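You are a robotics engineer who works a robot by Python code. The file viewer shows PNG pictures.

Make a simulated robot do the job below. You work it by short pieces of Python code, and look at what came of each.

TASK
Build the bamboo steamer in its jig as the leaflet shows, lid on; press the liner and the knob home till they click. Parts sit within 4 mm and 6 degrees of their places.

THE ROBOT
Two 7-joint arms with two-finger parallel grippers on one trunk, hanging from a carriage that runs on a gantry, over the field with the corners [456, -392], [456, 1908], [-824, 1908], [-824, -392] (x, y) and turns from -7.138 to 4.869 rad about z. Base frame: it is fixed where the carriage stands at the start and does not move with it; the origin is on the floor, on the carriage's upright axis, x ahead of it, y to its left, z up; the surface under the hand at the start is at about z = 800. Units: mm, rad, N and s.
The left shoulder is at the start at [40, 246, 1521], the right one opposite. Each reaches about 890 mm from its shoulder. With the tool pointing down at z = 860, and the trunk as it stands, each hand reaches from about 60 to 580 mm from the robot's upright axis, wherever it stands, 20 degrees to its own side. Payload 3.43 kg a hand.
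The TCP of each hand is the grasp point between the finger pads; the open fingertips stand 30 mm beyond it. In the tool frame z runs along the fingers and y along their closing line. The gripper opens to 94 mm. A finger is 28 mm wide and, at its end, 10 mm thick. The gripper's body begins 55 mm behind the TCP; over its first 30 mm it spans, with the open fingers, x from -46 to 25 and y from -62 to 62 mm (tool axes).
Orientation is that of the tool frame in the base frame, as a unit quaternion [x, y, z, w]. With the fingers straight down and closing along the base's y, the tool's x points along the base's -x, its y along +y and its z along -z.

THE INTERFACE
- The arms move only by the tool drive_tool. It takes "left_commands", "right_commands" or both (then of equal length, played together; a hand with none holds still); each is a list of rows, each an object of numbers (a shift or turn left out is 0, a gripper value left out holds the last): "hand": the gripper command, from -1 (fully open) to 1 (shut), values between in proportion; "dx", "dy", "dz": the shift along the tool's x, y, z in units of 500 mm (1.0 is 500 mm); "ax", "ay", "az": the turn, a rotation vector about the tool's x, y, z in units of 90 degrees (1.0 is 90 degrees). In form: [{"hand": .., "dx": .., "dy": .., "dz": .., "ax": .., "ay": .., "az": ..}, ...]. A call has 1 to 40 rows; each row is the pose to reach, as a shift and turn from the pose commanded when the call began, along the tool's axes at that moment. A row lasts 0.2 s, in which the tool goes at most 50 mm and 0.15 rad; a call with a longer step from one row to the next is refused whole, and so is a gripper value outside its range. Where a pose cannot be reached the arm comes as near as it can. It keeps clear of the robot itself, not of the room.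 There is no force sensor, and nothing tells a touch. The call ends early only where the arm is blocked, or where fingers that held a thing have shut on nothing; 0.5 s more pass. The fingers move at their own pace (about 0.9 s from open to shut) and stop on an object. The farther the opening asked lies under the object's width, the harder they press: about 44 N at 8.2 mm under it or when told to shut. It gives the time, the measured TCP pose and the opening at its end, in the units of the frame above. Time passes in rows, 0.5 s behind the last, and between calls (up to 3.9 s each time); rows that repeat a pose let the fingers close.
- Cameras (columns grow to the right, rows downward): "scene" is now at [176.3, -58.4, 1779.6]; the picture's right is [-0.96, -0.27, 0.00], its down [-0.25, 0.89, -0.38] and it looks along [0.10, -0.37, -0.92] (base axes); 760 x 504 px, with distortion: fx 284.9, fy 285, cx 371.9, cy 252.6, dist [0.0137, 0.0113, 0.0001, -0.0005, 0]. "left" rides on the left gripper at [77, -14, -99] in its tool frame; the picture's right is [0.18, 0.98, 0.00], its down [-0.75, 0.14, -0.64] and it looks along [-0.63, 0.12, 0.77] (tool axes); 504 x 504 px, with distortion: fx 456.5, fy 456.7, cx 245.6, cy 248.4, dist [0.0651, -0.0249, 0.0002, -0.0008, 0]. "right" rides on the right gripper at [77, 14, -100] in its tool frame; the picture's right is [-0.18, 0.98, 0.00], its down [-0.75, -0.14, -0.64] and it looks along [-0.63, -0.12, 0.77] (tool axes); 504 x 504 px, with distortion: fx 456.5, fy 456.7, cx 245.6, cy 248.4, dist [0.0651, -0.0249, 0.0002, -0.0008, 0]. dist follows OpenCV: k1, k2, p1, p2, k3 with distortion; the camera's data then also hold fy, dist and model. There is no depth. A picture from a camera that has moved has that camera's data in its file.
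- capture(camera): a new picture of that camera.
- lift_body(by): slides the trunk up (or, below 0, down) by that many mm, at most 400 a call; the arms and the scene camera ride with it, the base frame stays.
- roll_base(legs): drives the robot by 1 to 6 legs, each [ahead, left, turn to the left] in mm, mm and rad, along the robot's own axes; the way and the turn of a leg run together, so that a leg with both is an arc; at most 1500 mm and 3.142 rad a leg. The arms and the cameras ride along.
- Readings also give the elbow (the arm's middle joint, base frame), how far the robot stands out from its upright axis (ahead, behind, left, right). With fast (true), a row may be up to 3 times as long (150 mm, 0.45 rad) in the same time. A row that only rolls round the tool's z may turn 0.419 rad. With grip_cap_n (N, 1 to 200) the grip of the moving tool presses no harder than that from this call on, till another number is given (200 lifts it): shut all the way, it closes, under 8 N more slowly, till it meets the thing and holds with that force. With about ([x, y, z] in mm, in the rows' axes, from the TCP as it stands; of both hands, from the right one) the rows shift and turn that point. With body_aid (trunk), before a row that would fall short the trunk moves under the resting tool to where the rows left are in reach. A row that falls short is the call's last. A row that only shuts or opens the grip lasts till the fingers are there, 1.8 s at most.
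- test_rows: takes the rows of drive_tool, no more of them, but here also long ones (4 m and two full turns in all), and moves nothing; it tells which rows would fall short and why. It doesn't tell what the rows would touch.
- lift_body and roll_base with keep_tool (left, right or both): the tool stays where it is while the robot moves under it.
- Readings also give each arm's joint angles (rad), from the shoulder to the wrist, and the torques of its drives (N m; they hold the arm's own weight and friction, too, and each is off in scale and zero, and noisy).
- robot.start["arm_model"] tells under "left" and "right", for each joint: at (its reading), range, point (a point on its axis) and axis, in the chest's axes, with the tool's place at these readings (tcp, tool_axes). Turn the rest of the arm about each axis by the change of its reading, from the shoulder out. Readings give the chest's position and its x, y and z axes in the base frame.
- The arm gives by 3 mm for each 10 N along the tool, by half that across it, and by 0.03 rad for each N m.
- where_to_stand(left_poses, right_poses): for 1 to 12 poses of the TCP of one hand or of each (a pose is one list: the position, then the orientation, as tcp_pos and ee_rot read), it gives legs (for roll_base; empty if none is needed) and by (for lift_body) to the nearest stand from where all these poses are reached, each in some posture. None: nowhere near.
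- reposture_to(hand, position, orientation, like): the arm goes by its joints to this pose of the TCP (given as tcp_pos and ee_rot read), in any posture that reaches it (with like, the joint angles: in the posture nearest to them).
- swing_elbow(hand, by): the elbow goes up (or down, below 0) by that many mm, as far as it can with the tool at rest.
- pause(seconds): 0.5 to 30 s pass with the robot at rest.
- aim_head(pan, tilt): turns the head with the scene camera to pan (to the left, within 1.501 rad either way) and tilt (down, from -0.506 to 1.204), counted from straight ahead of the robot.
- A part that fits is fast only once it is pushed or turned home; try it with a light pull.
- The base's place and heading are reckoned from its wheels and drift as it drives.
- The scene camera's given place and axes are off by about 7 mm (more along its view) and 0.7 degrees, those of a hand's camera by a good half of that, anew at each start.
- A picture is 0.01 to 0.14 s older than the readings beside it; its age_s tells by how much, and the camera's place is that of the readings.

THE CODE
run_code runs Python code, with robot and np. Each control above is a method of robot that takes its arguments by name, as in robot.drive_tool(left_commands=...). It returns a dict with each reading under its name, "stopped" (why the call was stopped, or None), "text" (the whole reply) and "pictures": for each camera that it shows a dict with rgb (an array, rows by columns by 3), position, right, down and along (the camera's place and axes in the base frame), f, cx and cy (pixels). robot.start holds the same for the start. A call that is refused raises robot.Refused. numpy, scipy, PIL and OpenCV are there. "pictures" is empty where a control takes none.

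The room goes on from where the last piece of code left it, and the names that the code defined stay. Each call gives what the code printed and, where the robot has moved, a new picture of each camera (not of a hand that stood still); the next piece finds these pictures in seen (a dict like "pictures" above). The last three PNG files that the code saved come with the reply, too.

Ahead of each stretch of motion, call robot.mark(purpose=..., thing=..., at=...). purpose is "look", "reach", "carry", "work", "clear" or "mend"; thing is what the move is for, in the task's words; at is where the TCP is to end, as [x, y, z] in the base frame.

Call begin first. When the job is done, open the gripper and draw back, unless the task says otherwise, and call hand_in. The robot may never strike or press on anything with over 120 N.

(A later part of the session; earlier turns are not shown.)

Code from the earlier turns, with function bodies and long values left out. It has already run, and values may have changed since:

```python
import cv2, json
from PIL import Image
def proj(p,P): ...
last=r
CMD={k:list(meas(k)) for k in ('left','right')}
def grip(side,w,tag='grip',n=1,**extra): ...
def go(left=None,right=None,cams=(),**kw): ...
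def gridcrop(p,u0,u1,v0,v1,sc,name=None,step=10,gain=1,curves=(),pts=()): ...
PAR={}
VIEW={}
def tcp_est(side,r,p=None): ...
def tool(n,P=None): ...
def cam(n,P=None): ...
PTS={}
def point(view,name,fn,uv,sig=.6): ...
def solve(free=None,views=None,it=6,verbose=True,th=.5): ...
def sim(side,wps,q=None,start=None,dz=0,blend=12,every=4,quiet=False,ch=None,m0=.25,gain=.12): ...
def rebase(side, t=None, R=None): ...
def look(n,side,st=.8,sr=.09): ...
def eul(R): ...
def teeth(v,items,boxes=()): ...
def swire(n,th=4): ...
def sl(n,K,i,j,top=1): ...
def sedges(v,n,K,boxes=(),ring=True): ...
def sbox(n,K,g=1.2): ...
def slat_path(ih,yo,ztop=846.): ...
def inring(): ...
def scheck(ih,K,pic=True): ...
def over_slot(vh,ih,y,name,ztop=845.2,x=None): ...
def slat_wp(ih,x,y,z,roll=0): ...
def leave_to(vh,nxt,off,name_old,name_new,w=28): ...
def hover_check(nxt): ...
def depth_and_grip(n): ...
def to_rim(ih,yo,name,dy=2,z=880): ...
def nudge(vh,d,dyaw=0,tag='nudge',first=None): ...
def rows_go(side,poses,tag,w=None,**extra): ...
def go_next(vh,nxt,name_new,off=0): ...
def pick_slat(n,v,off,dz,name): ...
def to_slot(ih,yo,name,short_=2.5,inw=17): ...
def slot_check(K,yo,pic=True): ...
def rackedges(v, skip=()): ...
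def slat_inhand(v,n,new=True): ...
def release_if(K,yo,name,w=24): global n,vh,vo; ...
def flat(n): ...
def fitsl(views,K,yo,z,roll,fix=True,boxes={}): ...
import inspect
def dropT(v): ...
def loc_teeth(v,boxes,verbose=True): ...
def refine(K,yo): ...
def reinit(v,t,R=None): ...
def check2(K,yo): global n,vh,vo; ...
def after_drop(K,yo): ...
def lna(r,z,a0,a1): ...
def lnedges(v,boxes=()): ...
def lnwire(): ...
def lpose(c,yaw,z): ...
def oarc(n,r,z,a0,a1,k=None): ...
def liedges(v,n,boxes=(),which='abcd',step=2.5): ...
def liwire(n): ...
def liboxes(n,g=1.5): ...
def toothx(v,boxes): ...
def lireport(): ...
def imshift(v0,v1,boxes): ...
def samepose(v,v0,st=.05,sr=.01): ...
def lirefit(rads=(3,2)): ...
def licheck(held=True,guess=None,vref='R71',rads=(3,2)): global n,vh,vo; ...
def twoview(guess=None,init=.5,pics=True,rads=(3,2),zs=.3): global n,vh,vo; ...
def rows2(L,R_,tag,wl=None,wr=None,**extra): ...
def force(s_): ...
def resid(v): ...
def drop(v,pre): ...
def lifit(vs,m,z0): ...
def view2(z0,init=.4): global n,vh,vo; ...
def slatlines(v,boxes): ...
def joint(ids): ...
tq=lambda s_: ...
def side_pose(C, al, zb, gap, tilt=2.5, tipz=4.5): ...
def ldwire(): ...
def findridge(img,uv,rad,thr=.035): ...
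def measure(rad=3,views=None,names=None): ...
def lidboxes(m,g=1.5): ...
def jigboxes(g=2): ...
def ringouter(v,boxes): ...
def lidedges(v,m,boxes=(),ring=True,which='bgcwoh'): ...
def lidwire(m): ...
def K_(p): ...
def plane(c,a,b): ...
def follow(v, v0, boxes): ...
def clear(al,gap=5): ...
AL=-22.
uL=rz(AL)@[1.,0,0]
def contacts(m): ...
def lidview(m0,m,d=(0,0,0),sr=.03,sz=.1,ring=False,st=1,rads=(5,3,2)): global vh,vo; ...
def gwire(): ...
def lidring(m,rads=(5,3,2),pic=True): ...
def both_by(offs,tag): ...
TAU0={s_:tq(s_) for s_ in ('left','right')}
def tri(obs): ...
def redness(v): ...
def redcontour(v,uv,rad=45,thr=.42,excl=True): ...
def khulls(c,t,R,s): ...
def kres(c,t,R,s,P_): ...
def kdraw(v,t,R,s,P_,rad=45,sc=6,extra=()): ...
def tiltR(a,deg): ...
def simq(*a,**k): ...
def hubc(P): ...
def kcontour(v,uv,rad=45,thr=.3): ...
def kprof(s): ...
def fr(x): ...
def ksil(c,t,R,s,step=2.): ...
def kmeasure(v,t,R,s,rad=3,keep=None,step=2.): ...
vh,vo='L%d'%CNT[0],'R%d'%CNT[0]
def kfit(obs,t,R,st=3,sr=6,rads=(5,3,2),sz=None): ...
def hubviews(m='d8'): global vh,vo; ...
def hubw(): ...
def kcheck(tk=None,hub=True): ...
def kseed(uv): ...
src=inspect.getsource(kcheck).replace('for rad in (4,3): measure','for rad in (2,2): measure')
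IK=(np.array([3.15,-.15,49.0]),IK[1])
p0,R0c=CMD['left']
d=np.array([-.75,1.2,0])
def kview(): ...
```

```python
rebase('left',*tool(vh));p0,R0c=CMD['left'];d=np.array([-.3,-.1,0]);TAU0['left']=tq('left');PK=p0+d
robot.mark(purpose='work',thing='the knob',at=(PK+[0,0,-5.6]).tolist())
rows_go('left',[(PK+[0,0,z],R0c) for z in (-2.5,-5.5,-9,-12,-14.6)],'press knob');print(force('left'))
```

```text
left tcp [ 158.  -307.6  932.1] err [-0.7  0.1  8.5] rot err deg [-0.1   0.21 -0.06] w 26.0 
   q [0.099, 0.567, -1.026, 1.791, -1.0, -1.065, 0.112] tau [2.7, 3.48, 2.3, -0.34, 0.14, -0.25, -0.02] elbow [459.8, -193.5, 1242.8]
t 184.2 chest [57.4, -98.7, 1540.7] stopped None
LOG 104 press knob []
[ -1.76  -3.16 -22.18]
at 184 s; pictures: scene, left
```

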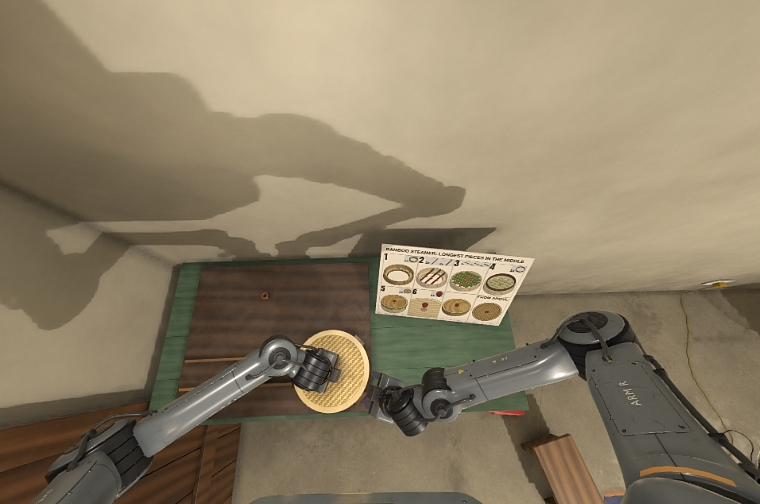

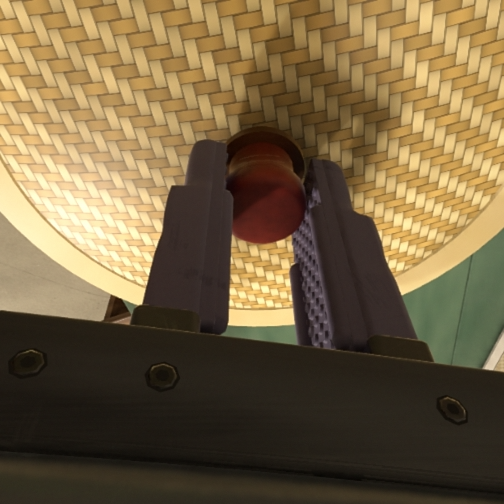

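```python
hubviews();VIEW[vh]['t']=tcp_est('left',last)[0]+[0,.4,-1.4]
lidedges(vh,'d8',ring=False,which='o')
for rad in (5,3): measure(rad,[vh]);solve(free=[vh+'_'],views=[vh],verbose=False)
tk,Rk_=kcheck();VPRESS=(vh,vo);Image.fromarray(np.hstack([gridcrop(cam(v),232,332,240,330,9,step=500,gain=1.3) for v in ('R94',vo)])[::-1,::-1].copy()).save('b.png')
```

```text
L95 tcp by picture [ 157.57 -307.09  933.45] last [ 158.84 -307.83  932.51]
R95 tcp by picture [  32.91 -252.46  954.36] last [  31.84 -252.81  954.  ]
right moved [0.2  0.07 0.02]
d8o#0 24 0.0; d8hf#0 5 0.5; d8hf#1 15 0.0; d8hn#1 11 0.4; 
tool [ 159.09 -307.5   932.04] vs cmd [0.42 0.18 8.45] vs reading [ 0.25  0.33 -0.47] [0.23, 0.13, 0.32] boss 3.12
peg end from hub by own camera [  0.77  -0.05 -10.85]
fit 0.25 {'L95': 64, 'R95': 81} sig [0.12 0.09 0.07 0.35 0.54]
peg end from hub by both [  0.79   0.23 -10.46] tilt [-0.9 -1.2] in hand [ 3.04 -0.41 48.62]
at 184 s; pictures: a.png, b.png
```

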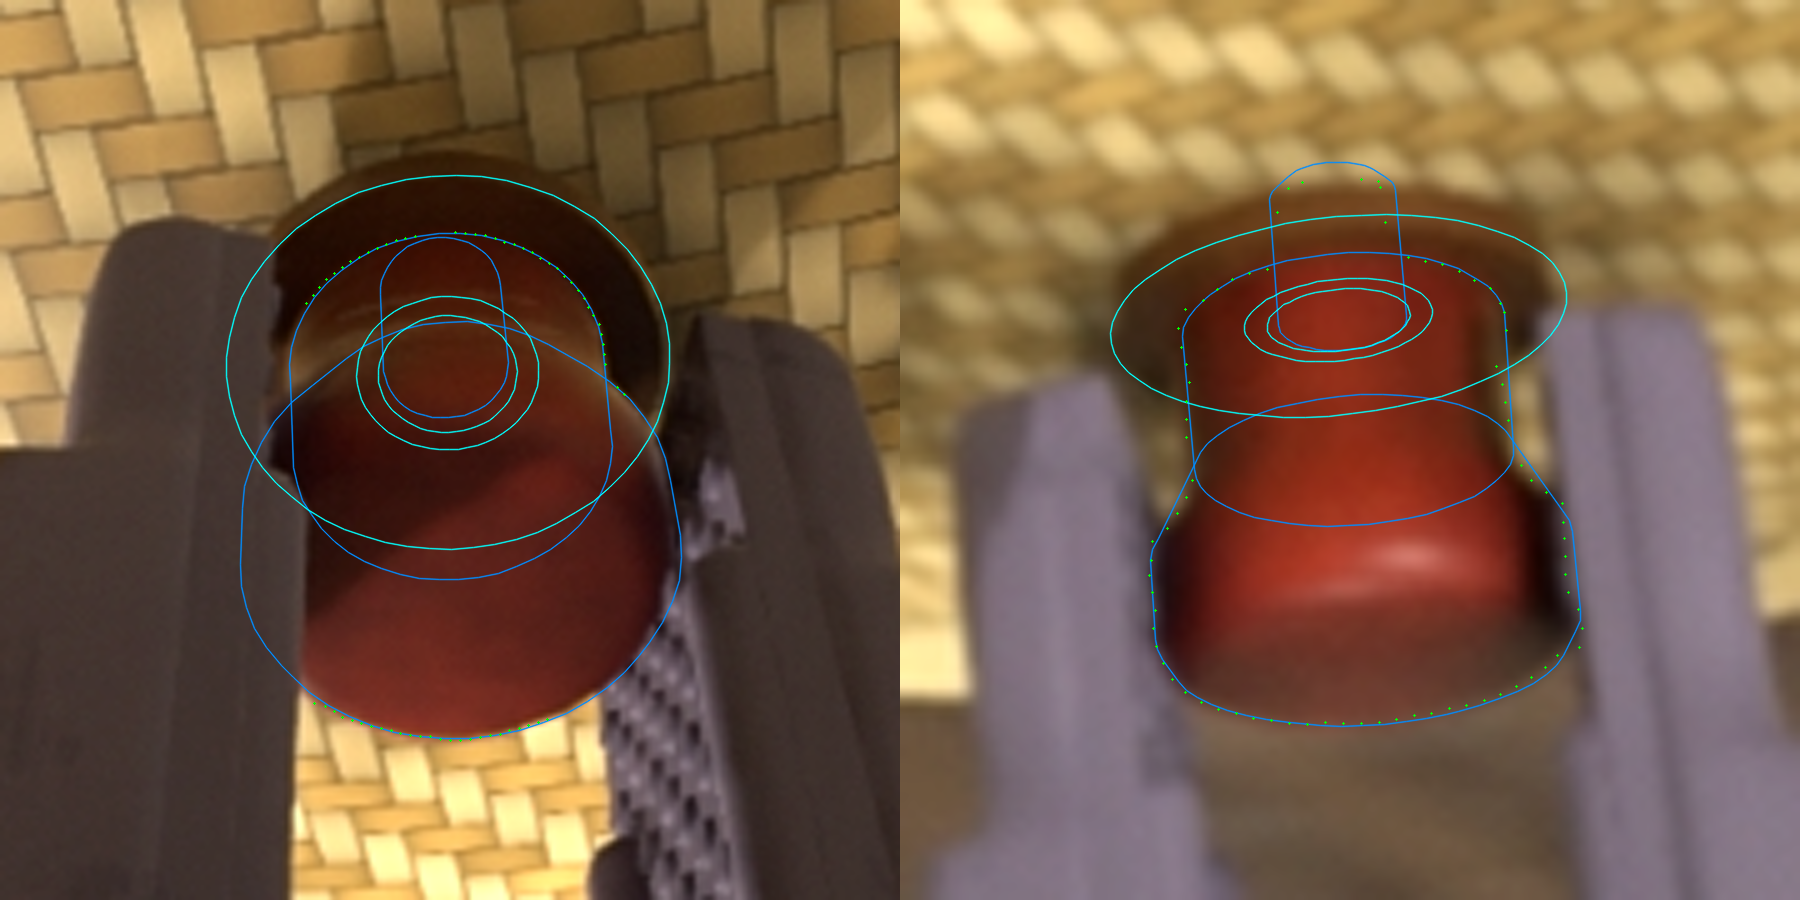

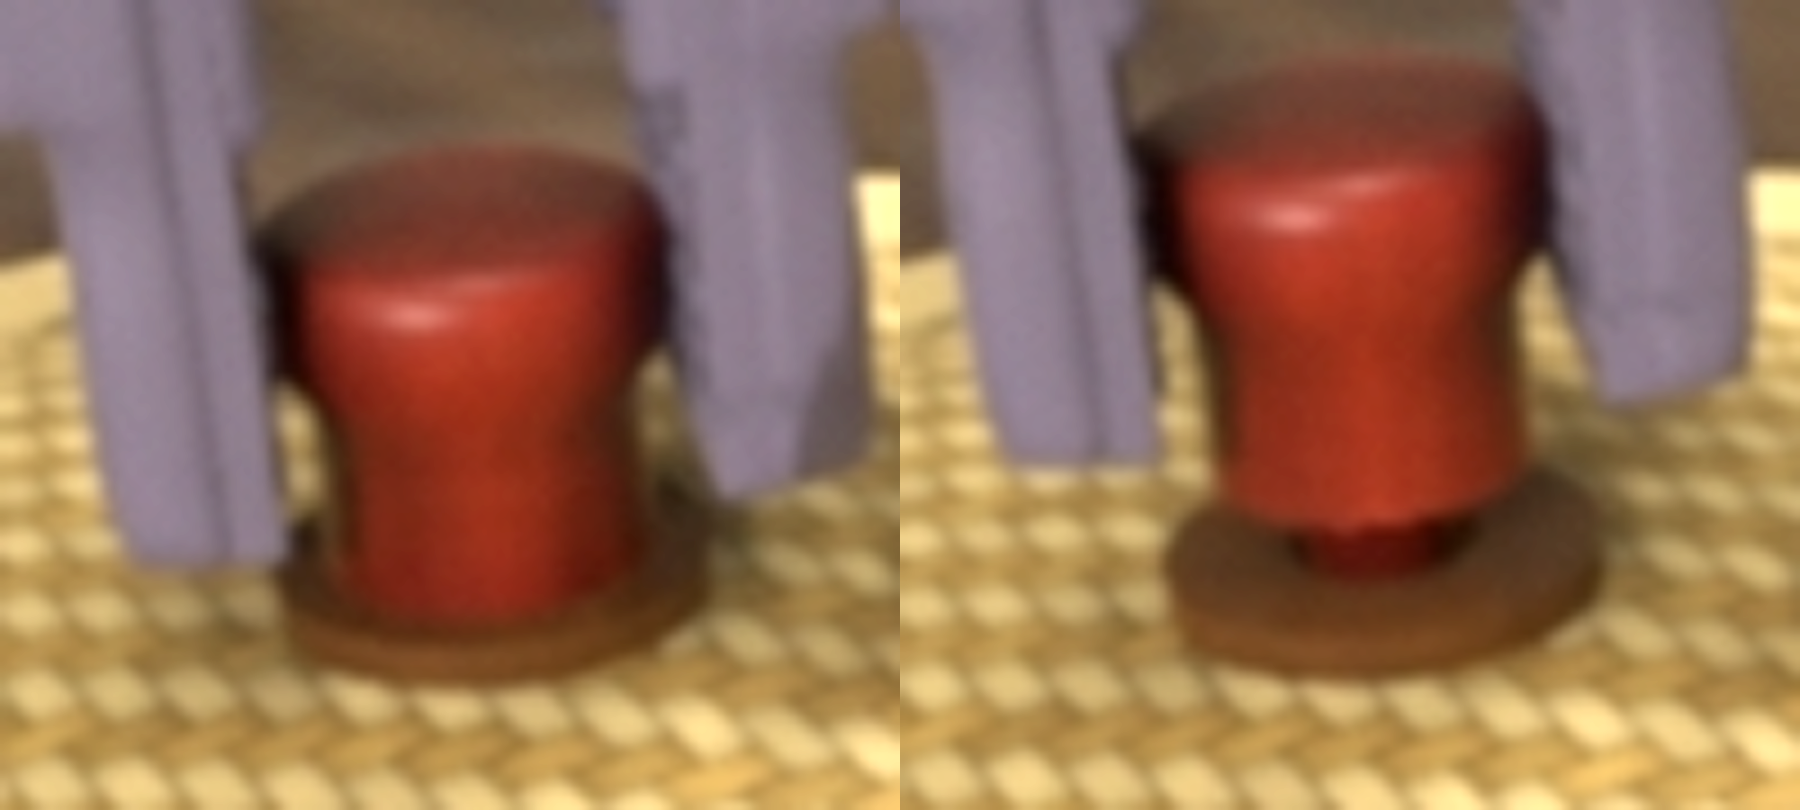

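```python
pL=look('Lp0','left');pR=look('Rp0','right')
from PIL import Image
Image.fromarray(np.hstack([cv2.resize(pL['rgb'],None,fx=1.9,fy=1.9,interpolation=cv2.INTER_CUBIC),cv2.resize(pR['rgb'],None,fx=1.9,fy=1.9,interpolation=cv2.INTER_CUBIC)])).save('p0.png')
print(force('left'), last['left_width'], {k:v for k,v in last.items() if 'tcp' in k})
print({k:PAR[k] for k in PAR if k.startswith('k')})
```

```text
Lp0 tcp by picture [ 157.57 -307.09  933.45] last [ 158.84 -307.83  932.51]
Rp0 tcp by picture [  32.91 -252.46  954.36] last [  31.84 -252.81  954.  ]
[ -1.76  -3.16 -22.18] 26.0 {'left_tcp_pos': [158.0, -307.6, 932.1], 'right_tcp_pos': [31.2, -252.1, 954.9]}
{'k1_tx': np.float64(541.3121163338353), 'k1_rx': np.float64(-0.007272106453056531), 'k1_ty': np.float64(-309.7471798597262), 'k1_ry': np.float64(-0.0026075942416827315), 'k1_tz': np.float64(820.6262017216213), 'k1_rz': np.float64(-0.11458294430894259), 'k2_tx': np.float64(541.1760101579551), 'k2_rx': np.float64(-0.0022587512971766173), 'k2_ty': np.float64(-309.91556136921207), 'k2_ry': np.float64(-0.0129315844450015), 'k2_tz': np.float64(819.4506644781457), 'k2_rz': np.float64(0.02465716962564904), 'k3_tx': np.float64(113.11513459914991), 'k3_rx': np.float64(-0.30410073841043495), 'k3_ty': np.float64(-305.9665114055195), 'k3_ry': np.float64(0.059037414265789234), 'k3_tz': np.float64(837.9186494214064), 'k3_rz': np.float64(0.07332918265183541), 'k4_tx': np.float64(112.99958910278359), 'k4_rx': np.float64(-0.09417481512957328), 'k4_ty': np.float64(-307.653526571919), 'k4_ry': np.float64(0.051519835532679845), 'k4_tz': np.float64(822.9401313461454), 'k4_rz': np.float64(-0.10882857402536973), 'k5_tx': np.float64(112.98923968050993), 'k5_rx': np.float64(-0.1227378026635366), 'k5_ty': np.float64(-305.8545893784),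 'k5_ry': np.float64(0.05069831249507514), 'k5_tz': np.float64(822.6244629731921), 'k5_rz': np.float64(-0.1039088074286801)}
at 184 s; pictures: p0.png
```

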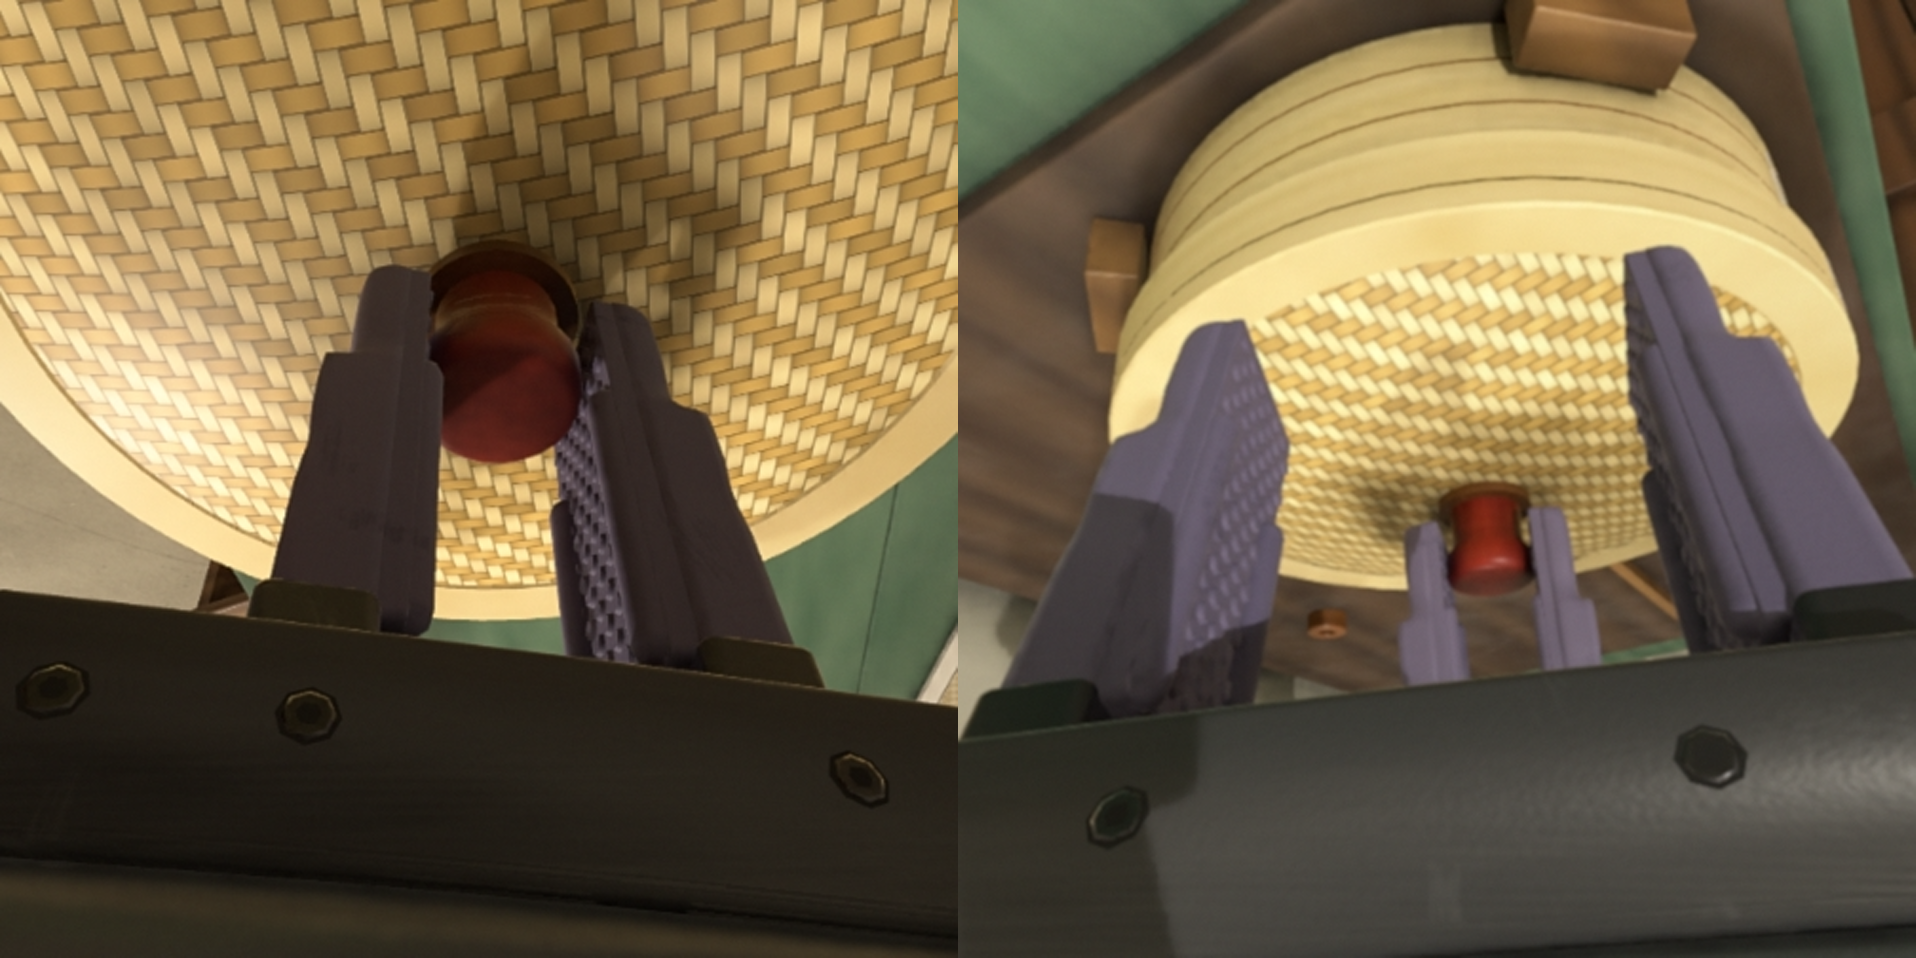

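```python
P0=CMD['left'][0].copy();RK_=CMD['left'][1]
robot.mark(purpose='work',thing='the knob (light pull check)',at=[float(P0[0]),float(P0[1]),936.0])
r=rows_go('left',[(np.array([P0[0],P0[1],z]),RK_) for z in (927,931,934,936)],'knob pull')
print(force('left'))
```

```text
left tcp [ 157.9 -307.4  938.9] err [-0.8  0.3  2.9] rot err deg [ 0.09 -0.06  0.16] w 26.0 
   q [0.094, 0.559, -1.005, 1.803, -1.054, -1.079, 0.15] tau [5.22, -0.19, 2.43, 6.16, -0.34, 0.31, -0.01] elbow [459.7, -195.1, 1243.5]
t 185.3 chest [57.1, -98.7, 1540.3] stopped None
LOG 105 knob pull []
[-1.78  0.35  0.14]
at 185 s; pictures: scene, left
```

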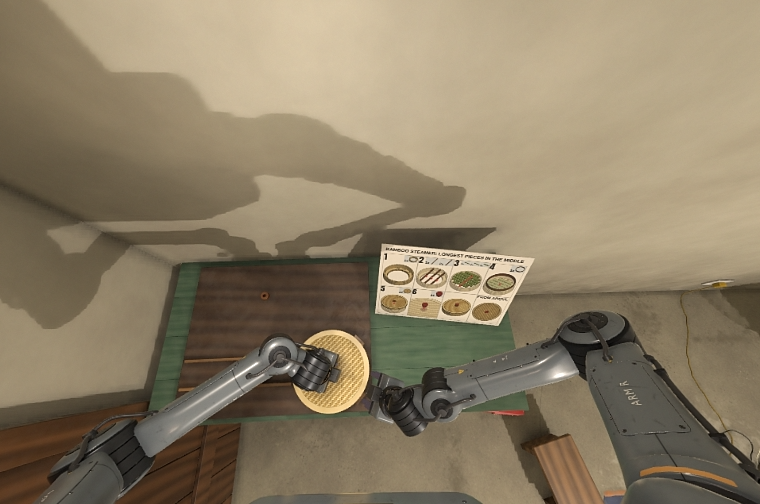

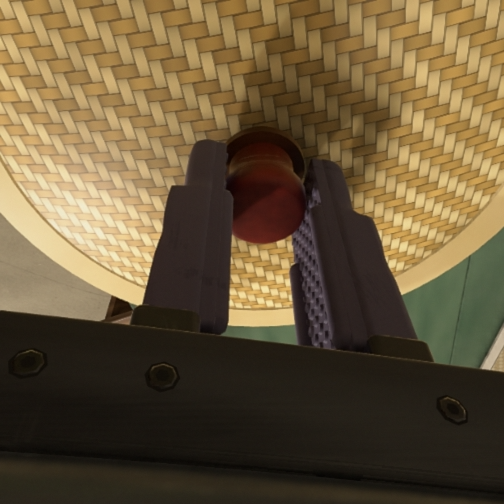

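```python
pL1=look('Lp1','left');pR1=look('Rp1','right')
print('left cam: lid weave',imshift('Lp0','Lp1',[(60,200,20,120),(300,440,20,130),(225,305,120,240)]))
print('right cam: lid weave, knob, ring/jig',imshift('Rp0','Rp1',[(190,340,150,240),(255,305,250,312),(280,400,0,50),(60,100,110,190)]))
a=np.hstack([cv2.resize(pR['rgb'],None,fx=1.9,fy=1.9,interpolation=cv2.INTER_CUBIC),cv2.resize(pR1['rgb'],None,fx=1.9,fy=1.9,interpolation=cv2.INTER_CUBIC)])
Image.fromarray(a).save('p1.png')
b=np.hstack([cv2.resize(p['rgb'][235:330,225:335],None,fx=8,fy=8,interpolation=cv2.INTER_CUBIC) for p in (pR,pR1)])
Image.fromarray(b).save('p2.png')
```

```text
Lp1 tcp by picture [ 157.86 -307.11  939.31] last [ 158.57 -307.56  938.5 ]
Rp1 tcp by picture [  31.25 -252.47  955.18] last [  32.07 -253.44  954.53]
left cam: lid weave [[-0.07000000029802322, 0.14000000059604645, 0.9900000095367432], [-0.11999999731779099, -0.20000000298023224, 1.0], [0.03999999910593033, 0.05000000074505806, 1.0]]
right cam: lid weave, knob, ring/jig [[1.600000023841858, 7.300000190734863, 0.9700000286102295], [1.340000033378601, 6.860000133514404, 0.9700000286102295], [0.47999998927116394, -0.07999999821186066, 0.9900000095367432], [2.0199999809265137, 1.8700000047683716, 0.9700000286102295]]
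at 185 s; pictures: p1.png, p2.png
```

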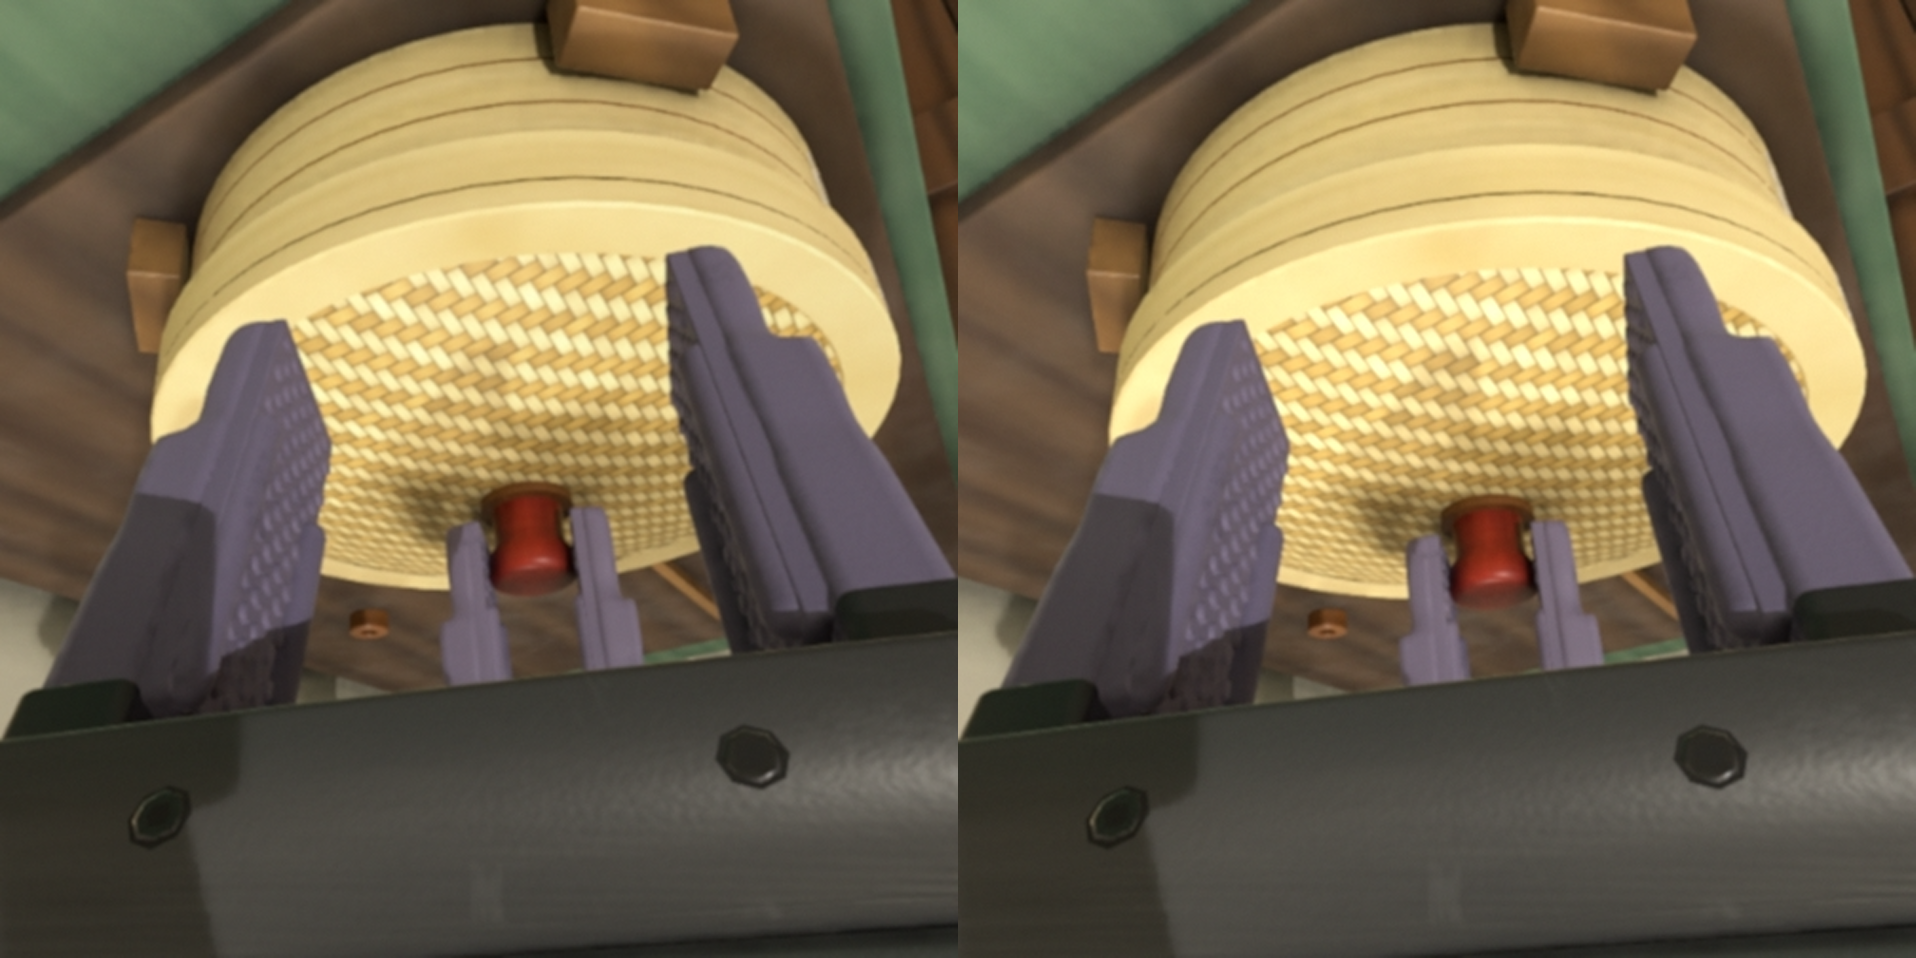

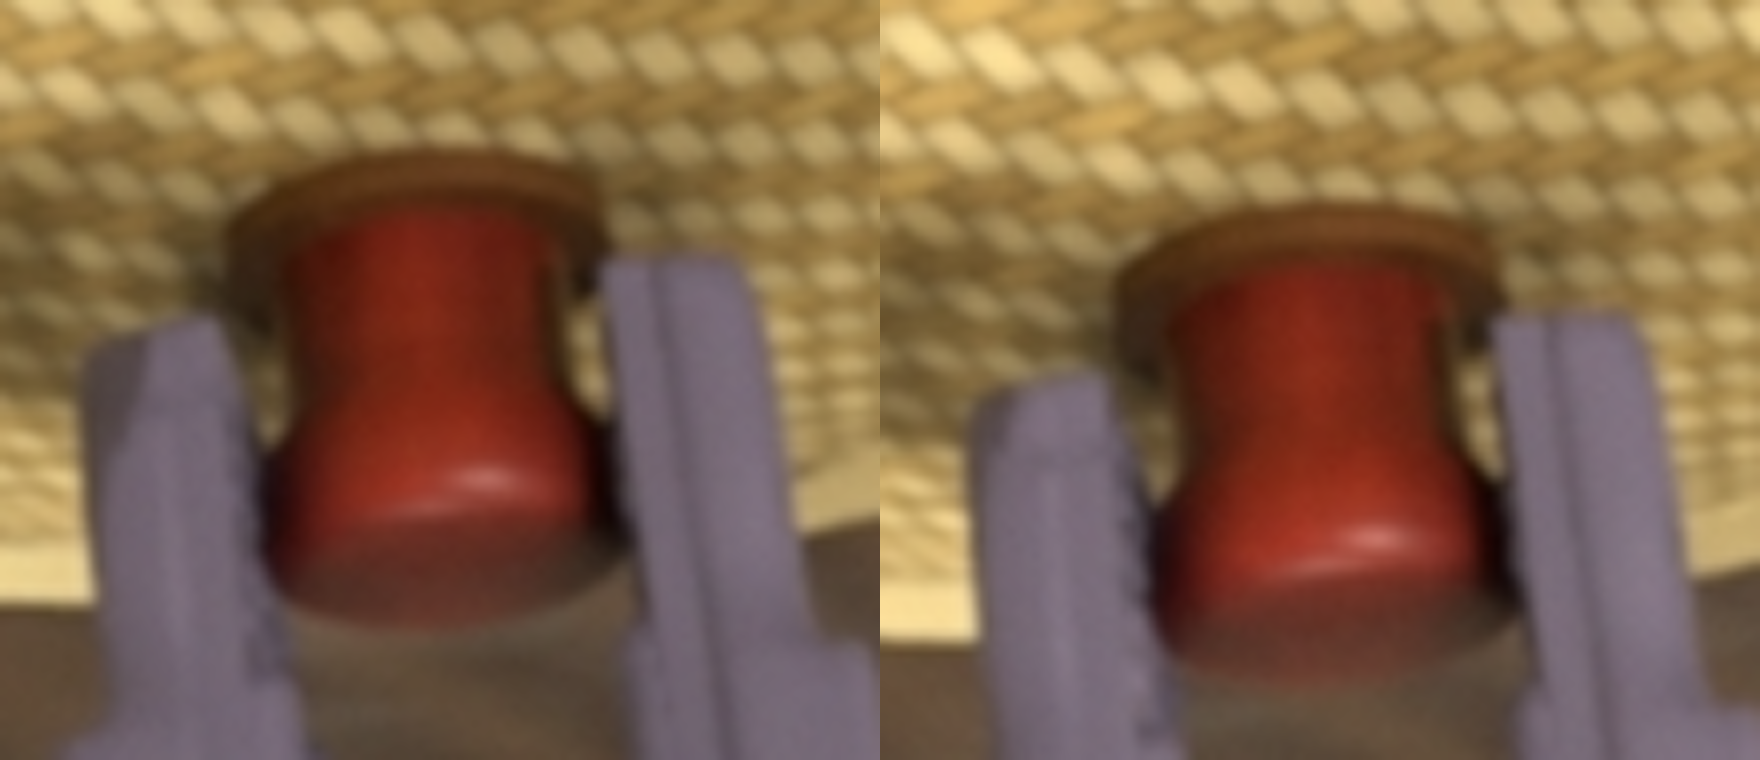

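```python
robot.mark(purpose='work',thing='the lid with its knob (seat it again)',at=[float(P0[0]),float(P0[1]),932.0])
r=rows_go('left',[(np.array([P0[0],P0[1],z]),RK_) for z in (933,930,926,922,918.5,918.5,924,928.5)],'lid reseat')
print(force('left'))
print(CMD['right'][0], last['right_joint angles'])
```

```text
left tcp [ 157.8 -307.5  933.9] err [-0.9  0.2  5.4] rot err deg [ 0.15  0.28 -0.09] w 26.0 
   q [0.098, 0.565, -1.019, 1.792, -1.011, -1.065, 0.117] tau [5.8, 1.98, 2.68, 4.21, 0.08, -0.09, -0.05] elbow [460.2, -193.4, 1243.0]
t 187.2 chest [57.1, -98.6, 1539.8] stopped None
LOG 106 lid reseat []
[-1.31 -2.39 -6.9 ]
[  28.24 -254.47  955.  ] [0.777, 0.489, -2.171, 1.934, -0.134, -0.885, 1.084]
at 187 s; pictures: scene, left
```

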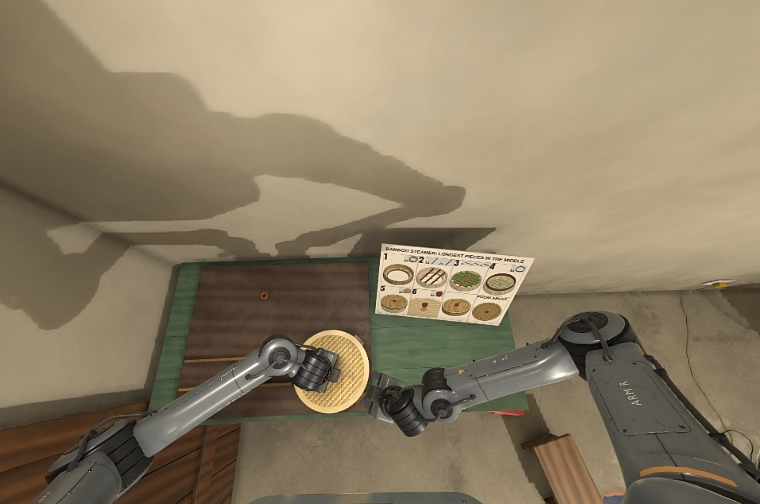

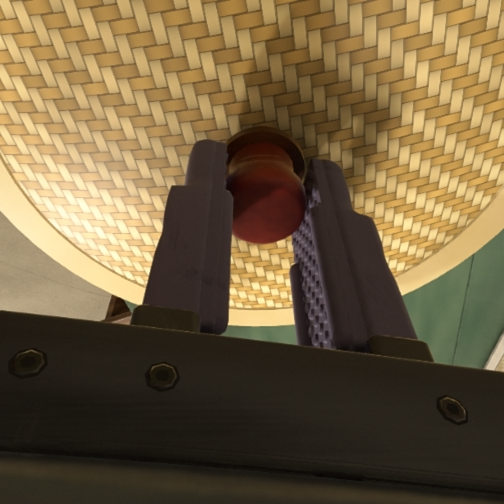

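```python
pL2=look('Lp2','left');pR2=look('Rp2','right')
print('left cam',imshift('Lp0','Lp2',[(60,200,20,120),(300,440,20,130),(225,305,120,240)]))
print('right cam: lid weave, knob, ring/jig',imshift('Rp0','Rp2',[(190,340,150,240),(255,305,250,312),(280,400,0,50)]))
print(uL)
WL=[(np.array([P0[0],P0[1],972.]),RK_,60),(np.array([P0[0],P0[1],1000.])+uL*40,tiltR(AL,10),60),(np.array([P0[0],P0[1],1030.])+uL*120,tiltR(AL,14),60)]
sim('left',WL,every=2)
WR=[(np.array([-40,-235,1030.]),CMD['right'][1],60)]
sim('right',WR,every=2)
ps=robot.capture(camera='scene')['pictures']['scene']
Image.fromarray(cv2.resize(ps['rgb'][235:335,365:545],None,fx=9,fy=9,interpolation=cv2.INTER_CUBIC)).save('leaf.png')
```

```text
Lp2 tcp by picture [ 157.34 -306.83  933.65] last [ 158.44 -308.07  933.46]
Rp2 tcp by picture [  31.27 -252.03  954.88] last [  32.07 -253.06  954.11]
left cam [[0.18000000715255737, -0.07000000029802322, 0.9900000095367432], [0.28999999165534973, 0.0, 0.9900000095367432], [0.05000000074505806, 0.019999999552965164, 1.0]]
right cam: lid weave, knob, ring/jig [[0.18000000715255737, -0.10000000149011612, 0.9900000095367432], [0.07999999821186066, -0.09000000357627869, 1.0], [-0.44999998807907104, 0.8799999952316284, 0.9900000095367432]]
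[ 0.93 -0.37  0.  ]
[ 159. -308.  928.] [ 0.1   0.56 -1.03  1.78 -0.99 -1.06  0.1 ] margin 0.48 j5 elbow [ 459. -195. 1242.]
[ 161. -309.  967.] [ 0.08  0.54 -0.92  1.88 -1.28 -1.11  0.32] margin 0.18 j5 elbow [ 454. -192. 1239.]
[ 187. -319.  993.] [ 0.1   0.64 -0.87  1.97 -1.35 -0.95  0.37] margin 0.12 j5 elbow [ 485. -200. 1258.]
[ 220. -333. 1010.] [ 0.14  0.77 -0.85  2.02 -1.32 -0.79  0.35] margin 0.15 j5 elbow [ 521. -208. 1287.]
[ 255. -347. 1024.] [ 0.16  0.89 -0.82  2.05 -1.28 -0.64  0.31] margin 0.18 j5 elbow [ 550. -211. 1316.]
[ 270. -353. 1030.] [ 0.17  0.94 -0.81  2.05 -1.27 -0.58  0.29] margin 0.20 j5 elbow [ 561. -211. 1329.]
  worst margin 0.12 j5 err 0.0 smin 0.052 [ 0.17  0.94 -0.81  2.05 -1.27 -0.58  0.29] elbow [ 561. -211. 1329.]
[  28. -254.  955.] [ 0.78  0.5  -2.17  1.94 -0.13 -0.88  1.08] margin 0.39 j3 elbow [-336. -334. 1308.]
[   2. -247.  984.] [ 0.83  0.6  -2.21  2.08 -0.1  -0.92  1.05] margin 0.35 j3 elbow [-365. -332. 1328.]
[ -25. -239. 1014.] [ 0.88  0.7  -2.27  2.2  -0.05 -0.94  0.99] margin 0.30 j3 elbow [-395. -326. 1350.]
[ -40. -235. 1030.] [ 0.91  0.76 -2.3   2.27 -0.02 -0.94  0.94] margin 0.24 j4 elbow [-413. -320. 1364.]
  worst margin 0.24 j4 err 0.0 smin 0.046 [ 0.91  0.76 -2.3   2.27 -0.02 -0.94  0.94] elbow [-413. -320. 1364.]
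at 187 s; pictures: leaf.png
```

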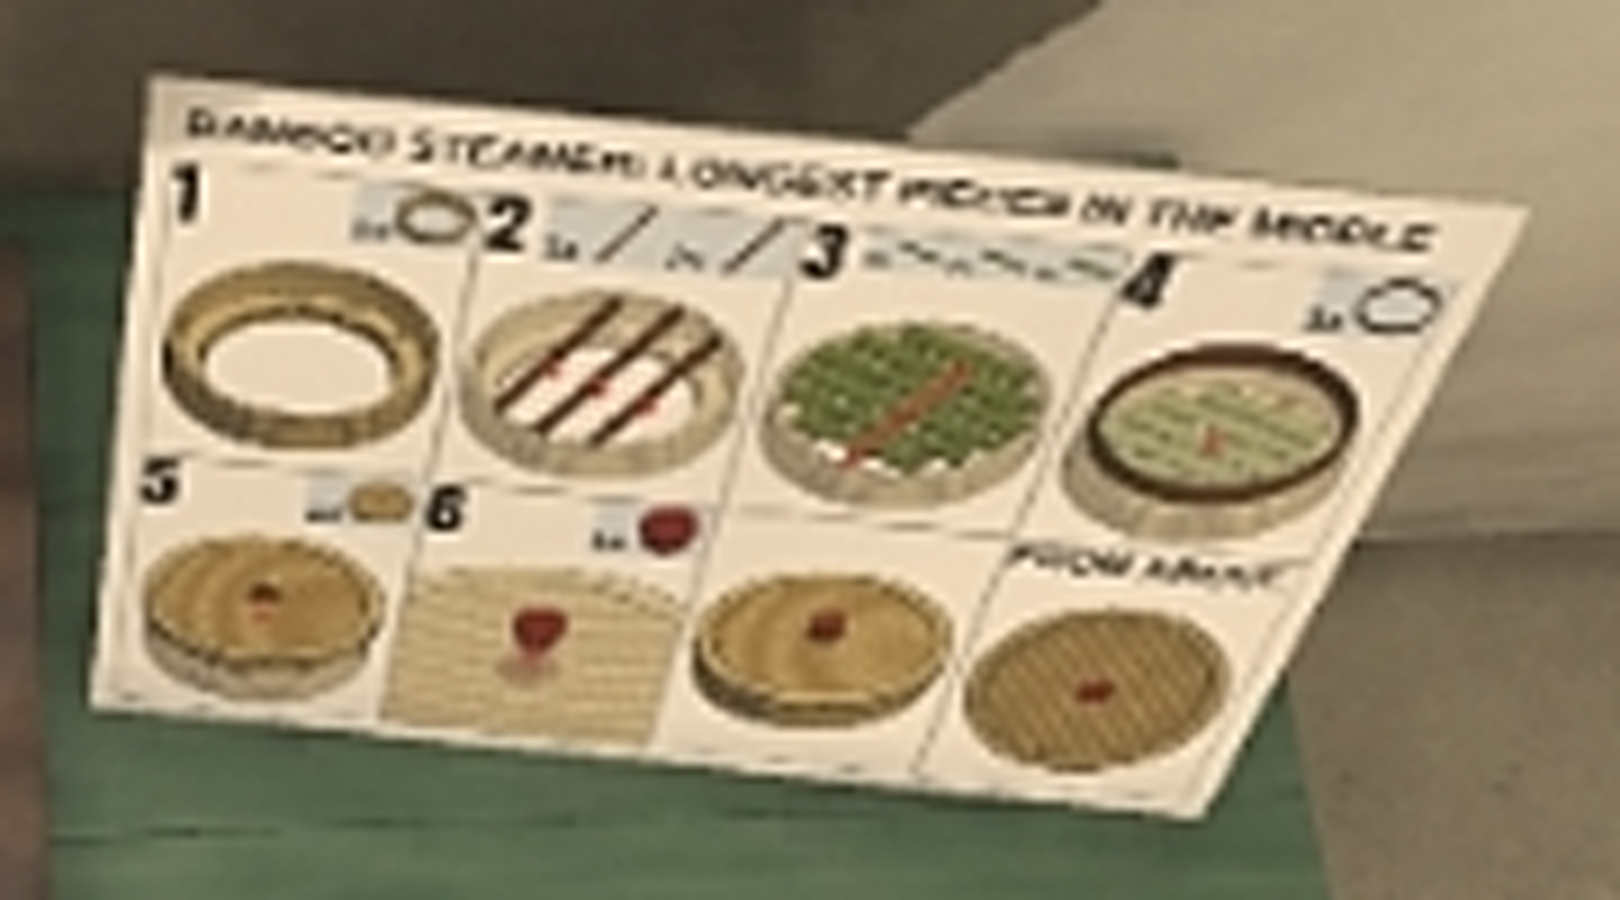

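```python
WL=[(np.array([P0[0],P0[1],962.])+uL*4,RK_,60),(np.array([P0[0],P0[1],992.])+uL*45,tiltR(AL,11),60),(np.array([P0[0],P0[1],1020.])+uL*135,tiltR(AL,16),60)]
sim('left',WL,quiet=True)
robot.mark(purpose='clear',thing='the knob',at=[float(x) for x in WL[-1][0]])
grip('left',60,'release knob')
r=go(left=WL,tag='clear knob')
```

```text
worst margin 0.18 j5 err 0.0 smin 0.056 [ 0.11  0.95 -0.73  2.   -1.24 -0.52  0.19] elbow [ 564. -199. 1329.]
left tcp [ 157.1 -308.6  931.5] err [-1.6 -0.9  3. ] rot err deg [-0.07 -0.26 -0.06] w 60.0 
   q [0.099, 0.559, -1.023, 1.782, -1.011, -1.072, 0.115] tau [4.48, 0.97, 2.94, 5.25, -0.55, -0.08, -0.03] elbow [456.2, -194.7, 1241.9]
t 188.2 chest [56.9, -98.8, 1540.3] stopped None
LOG 107 release knob []
left tcp [ 279.6 -359.6 1024.4] err [-4.2 -1.3  4.4] rot err deg [ 0.06 -0.21  0.34] w 60.0 
   q [0.155, 0.965, -0.784, 2.005, -1.227, -0.515, 0.222] tau [7.27, 8.35, 4.59, 3.5, -0.44, 0.1, -0.01] elbow [567.8, -207.5, 1336.3]
t 190.1 chest [56.9, -98.8, 1540.1] stopped None
LOG 108 clear knob []
at 190 s; pictures: scene, left
```

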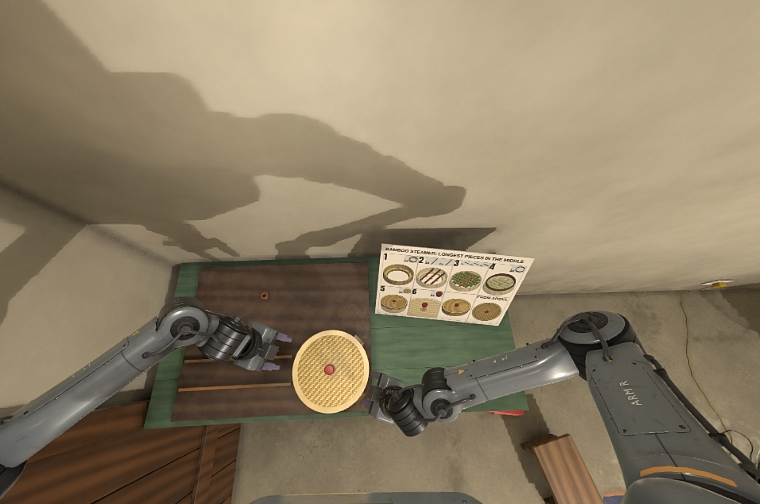

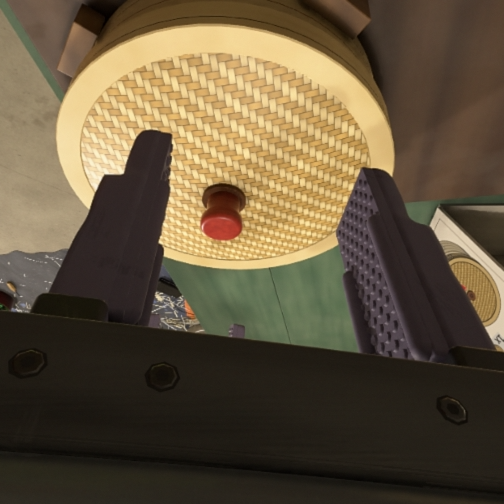

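```python
pL3=look('Lp3','left');pR3=look('Rp3','right')
print('right cam: lid weave, knob, ring grooves, jig',imshift('Rp0','Rp3',[(190,340,150,215),(262,298,252,312),(160,280,15,62),(280,400,0,50)]))
Image.fromarray(np.hstack([cv2.resize(p['rgb'][::-1,::-1].copy(),None,fx=1.9,fy=1.9,interpolation=cv2.INTER_CUBIC) for p in (pL3,pR3)])).save('p3.png')
ps=robot.capture(camera='scene')['pictures']['scene']
Image.fromarray(cv2.resize(ps['rgb'][230:440,130:560],None,fx=4,fy=4,interpolation=cv2.INTER_CUBIC)).save('sc_end.png')
s0=robot.start['pictures']['scene']['rgb']
Image.fromarray(cv2.resize(s0,None,fx=2,fy=2,interpolation=cv2.INTER_CUBIC)).save('sc_start.png')
```

```text
Lp3 tcp by picture [ 280.09 -359.63 1023.79] last [ 280.93 -359.44 1023.56]
Rp3 tcp by picture [  30.84 -252.56  954.96] last [  31.8  -253.36  954.37]
right cam: lid weave, knob, ring grooves, jig [[1.4700000286102295, -0.38999998569488525, 0.8500000238418579], [0.9399999976158142, -0.5299999713897705, 0.6800000071525574], [1.2000000476837158, 0.6800000071525574, 1.0], [1.0, 0.7699999809265137, 1.0]]
at 190 s; pictures: p3.png, sc_end.png, sc_start.png
```

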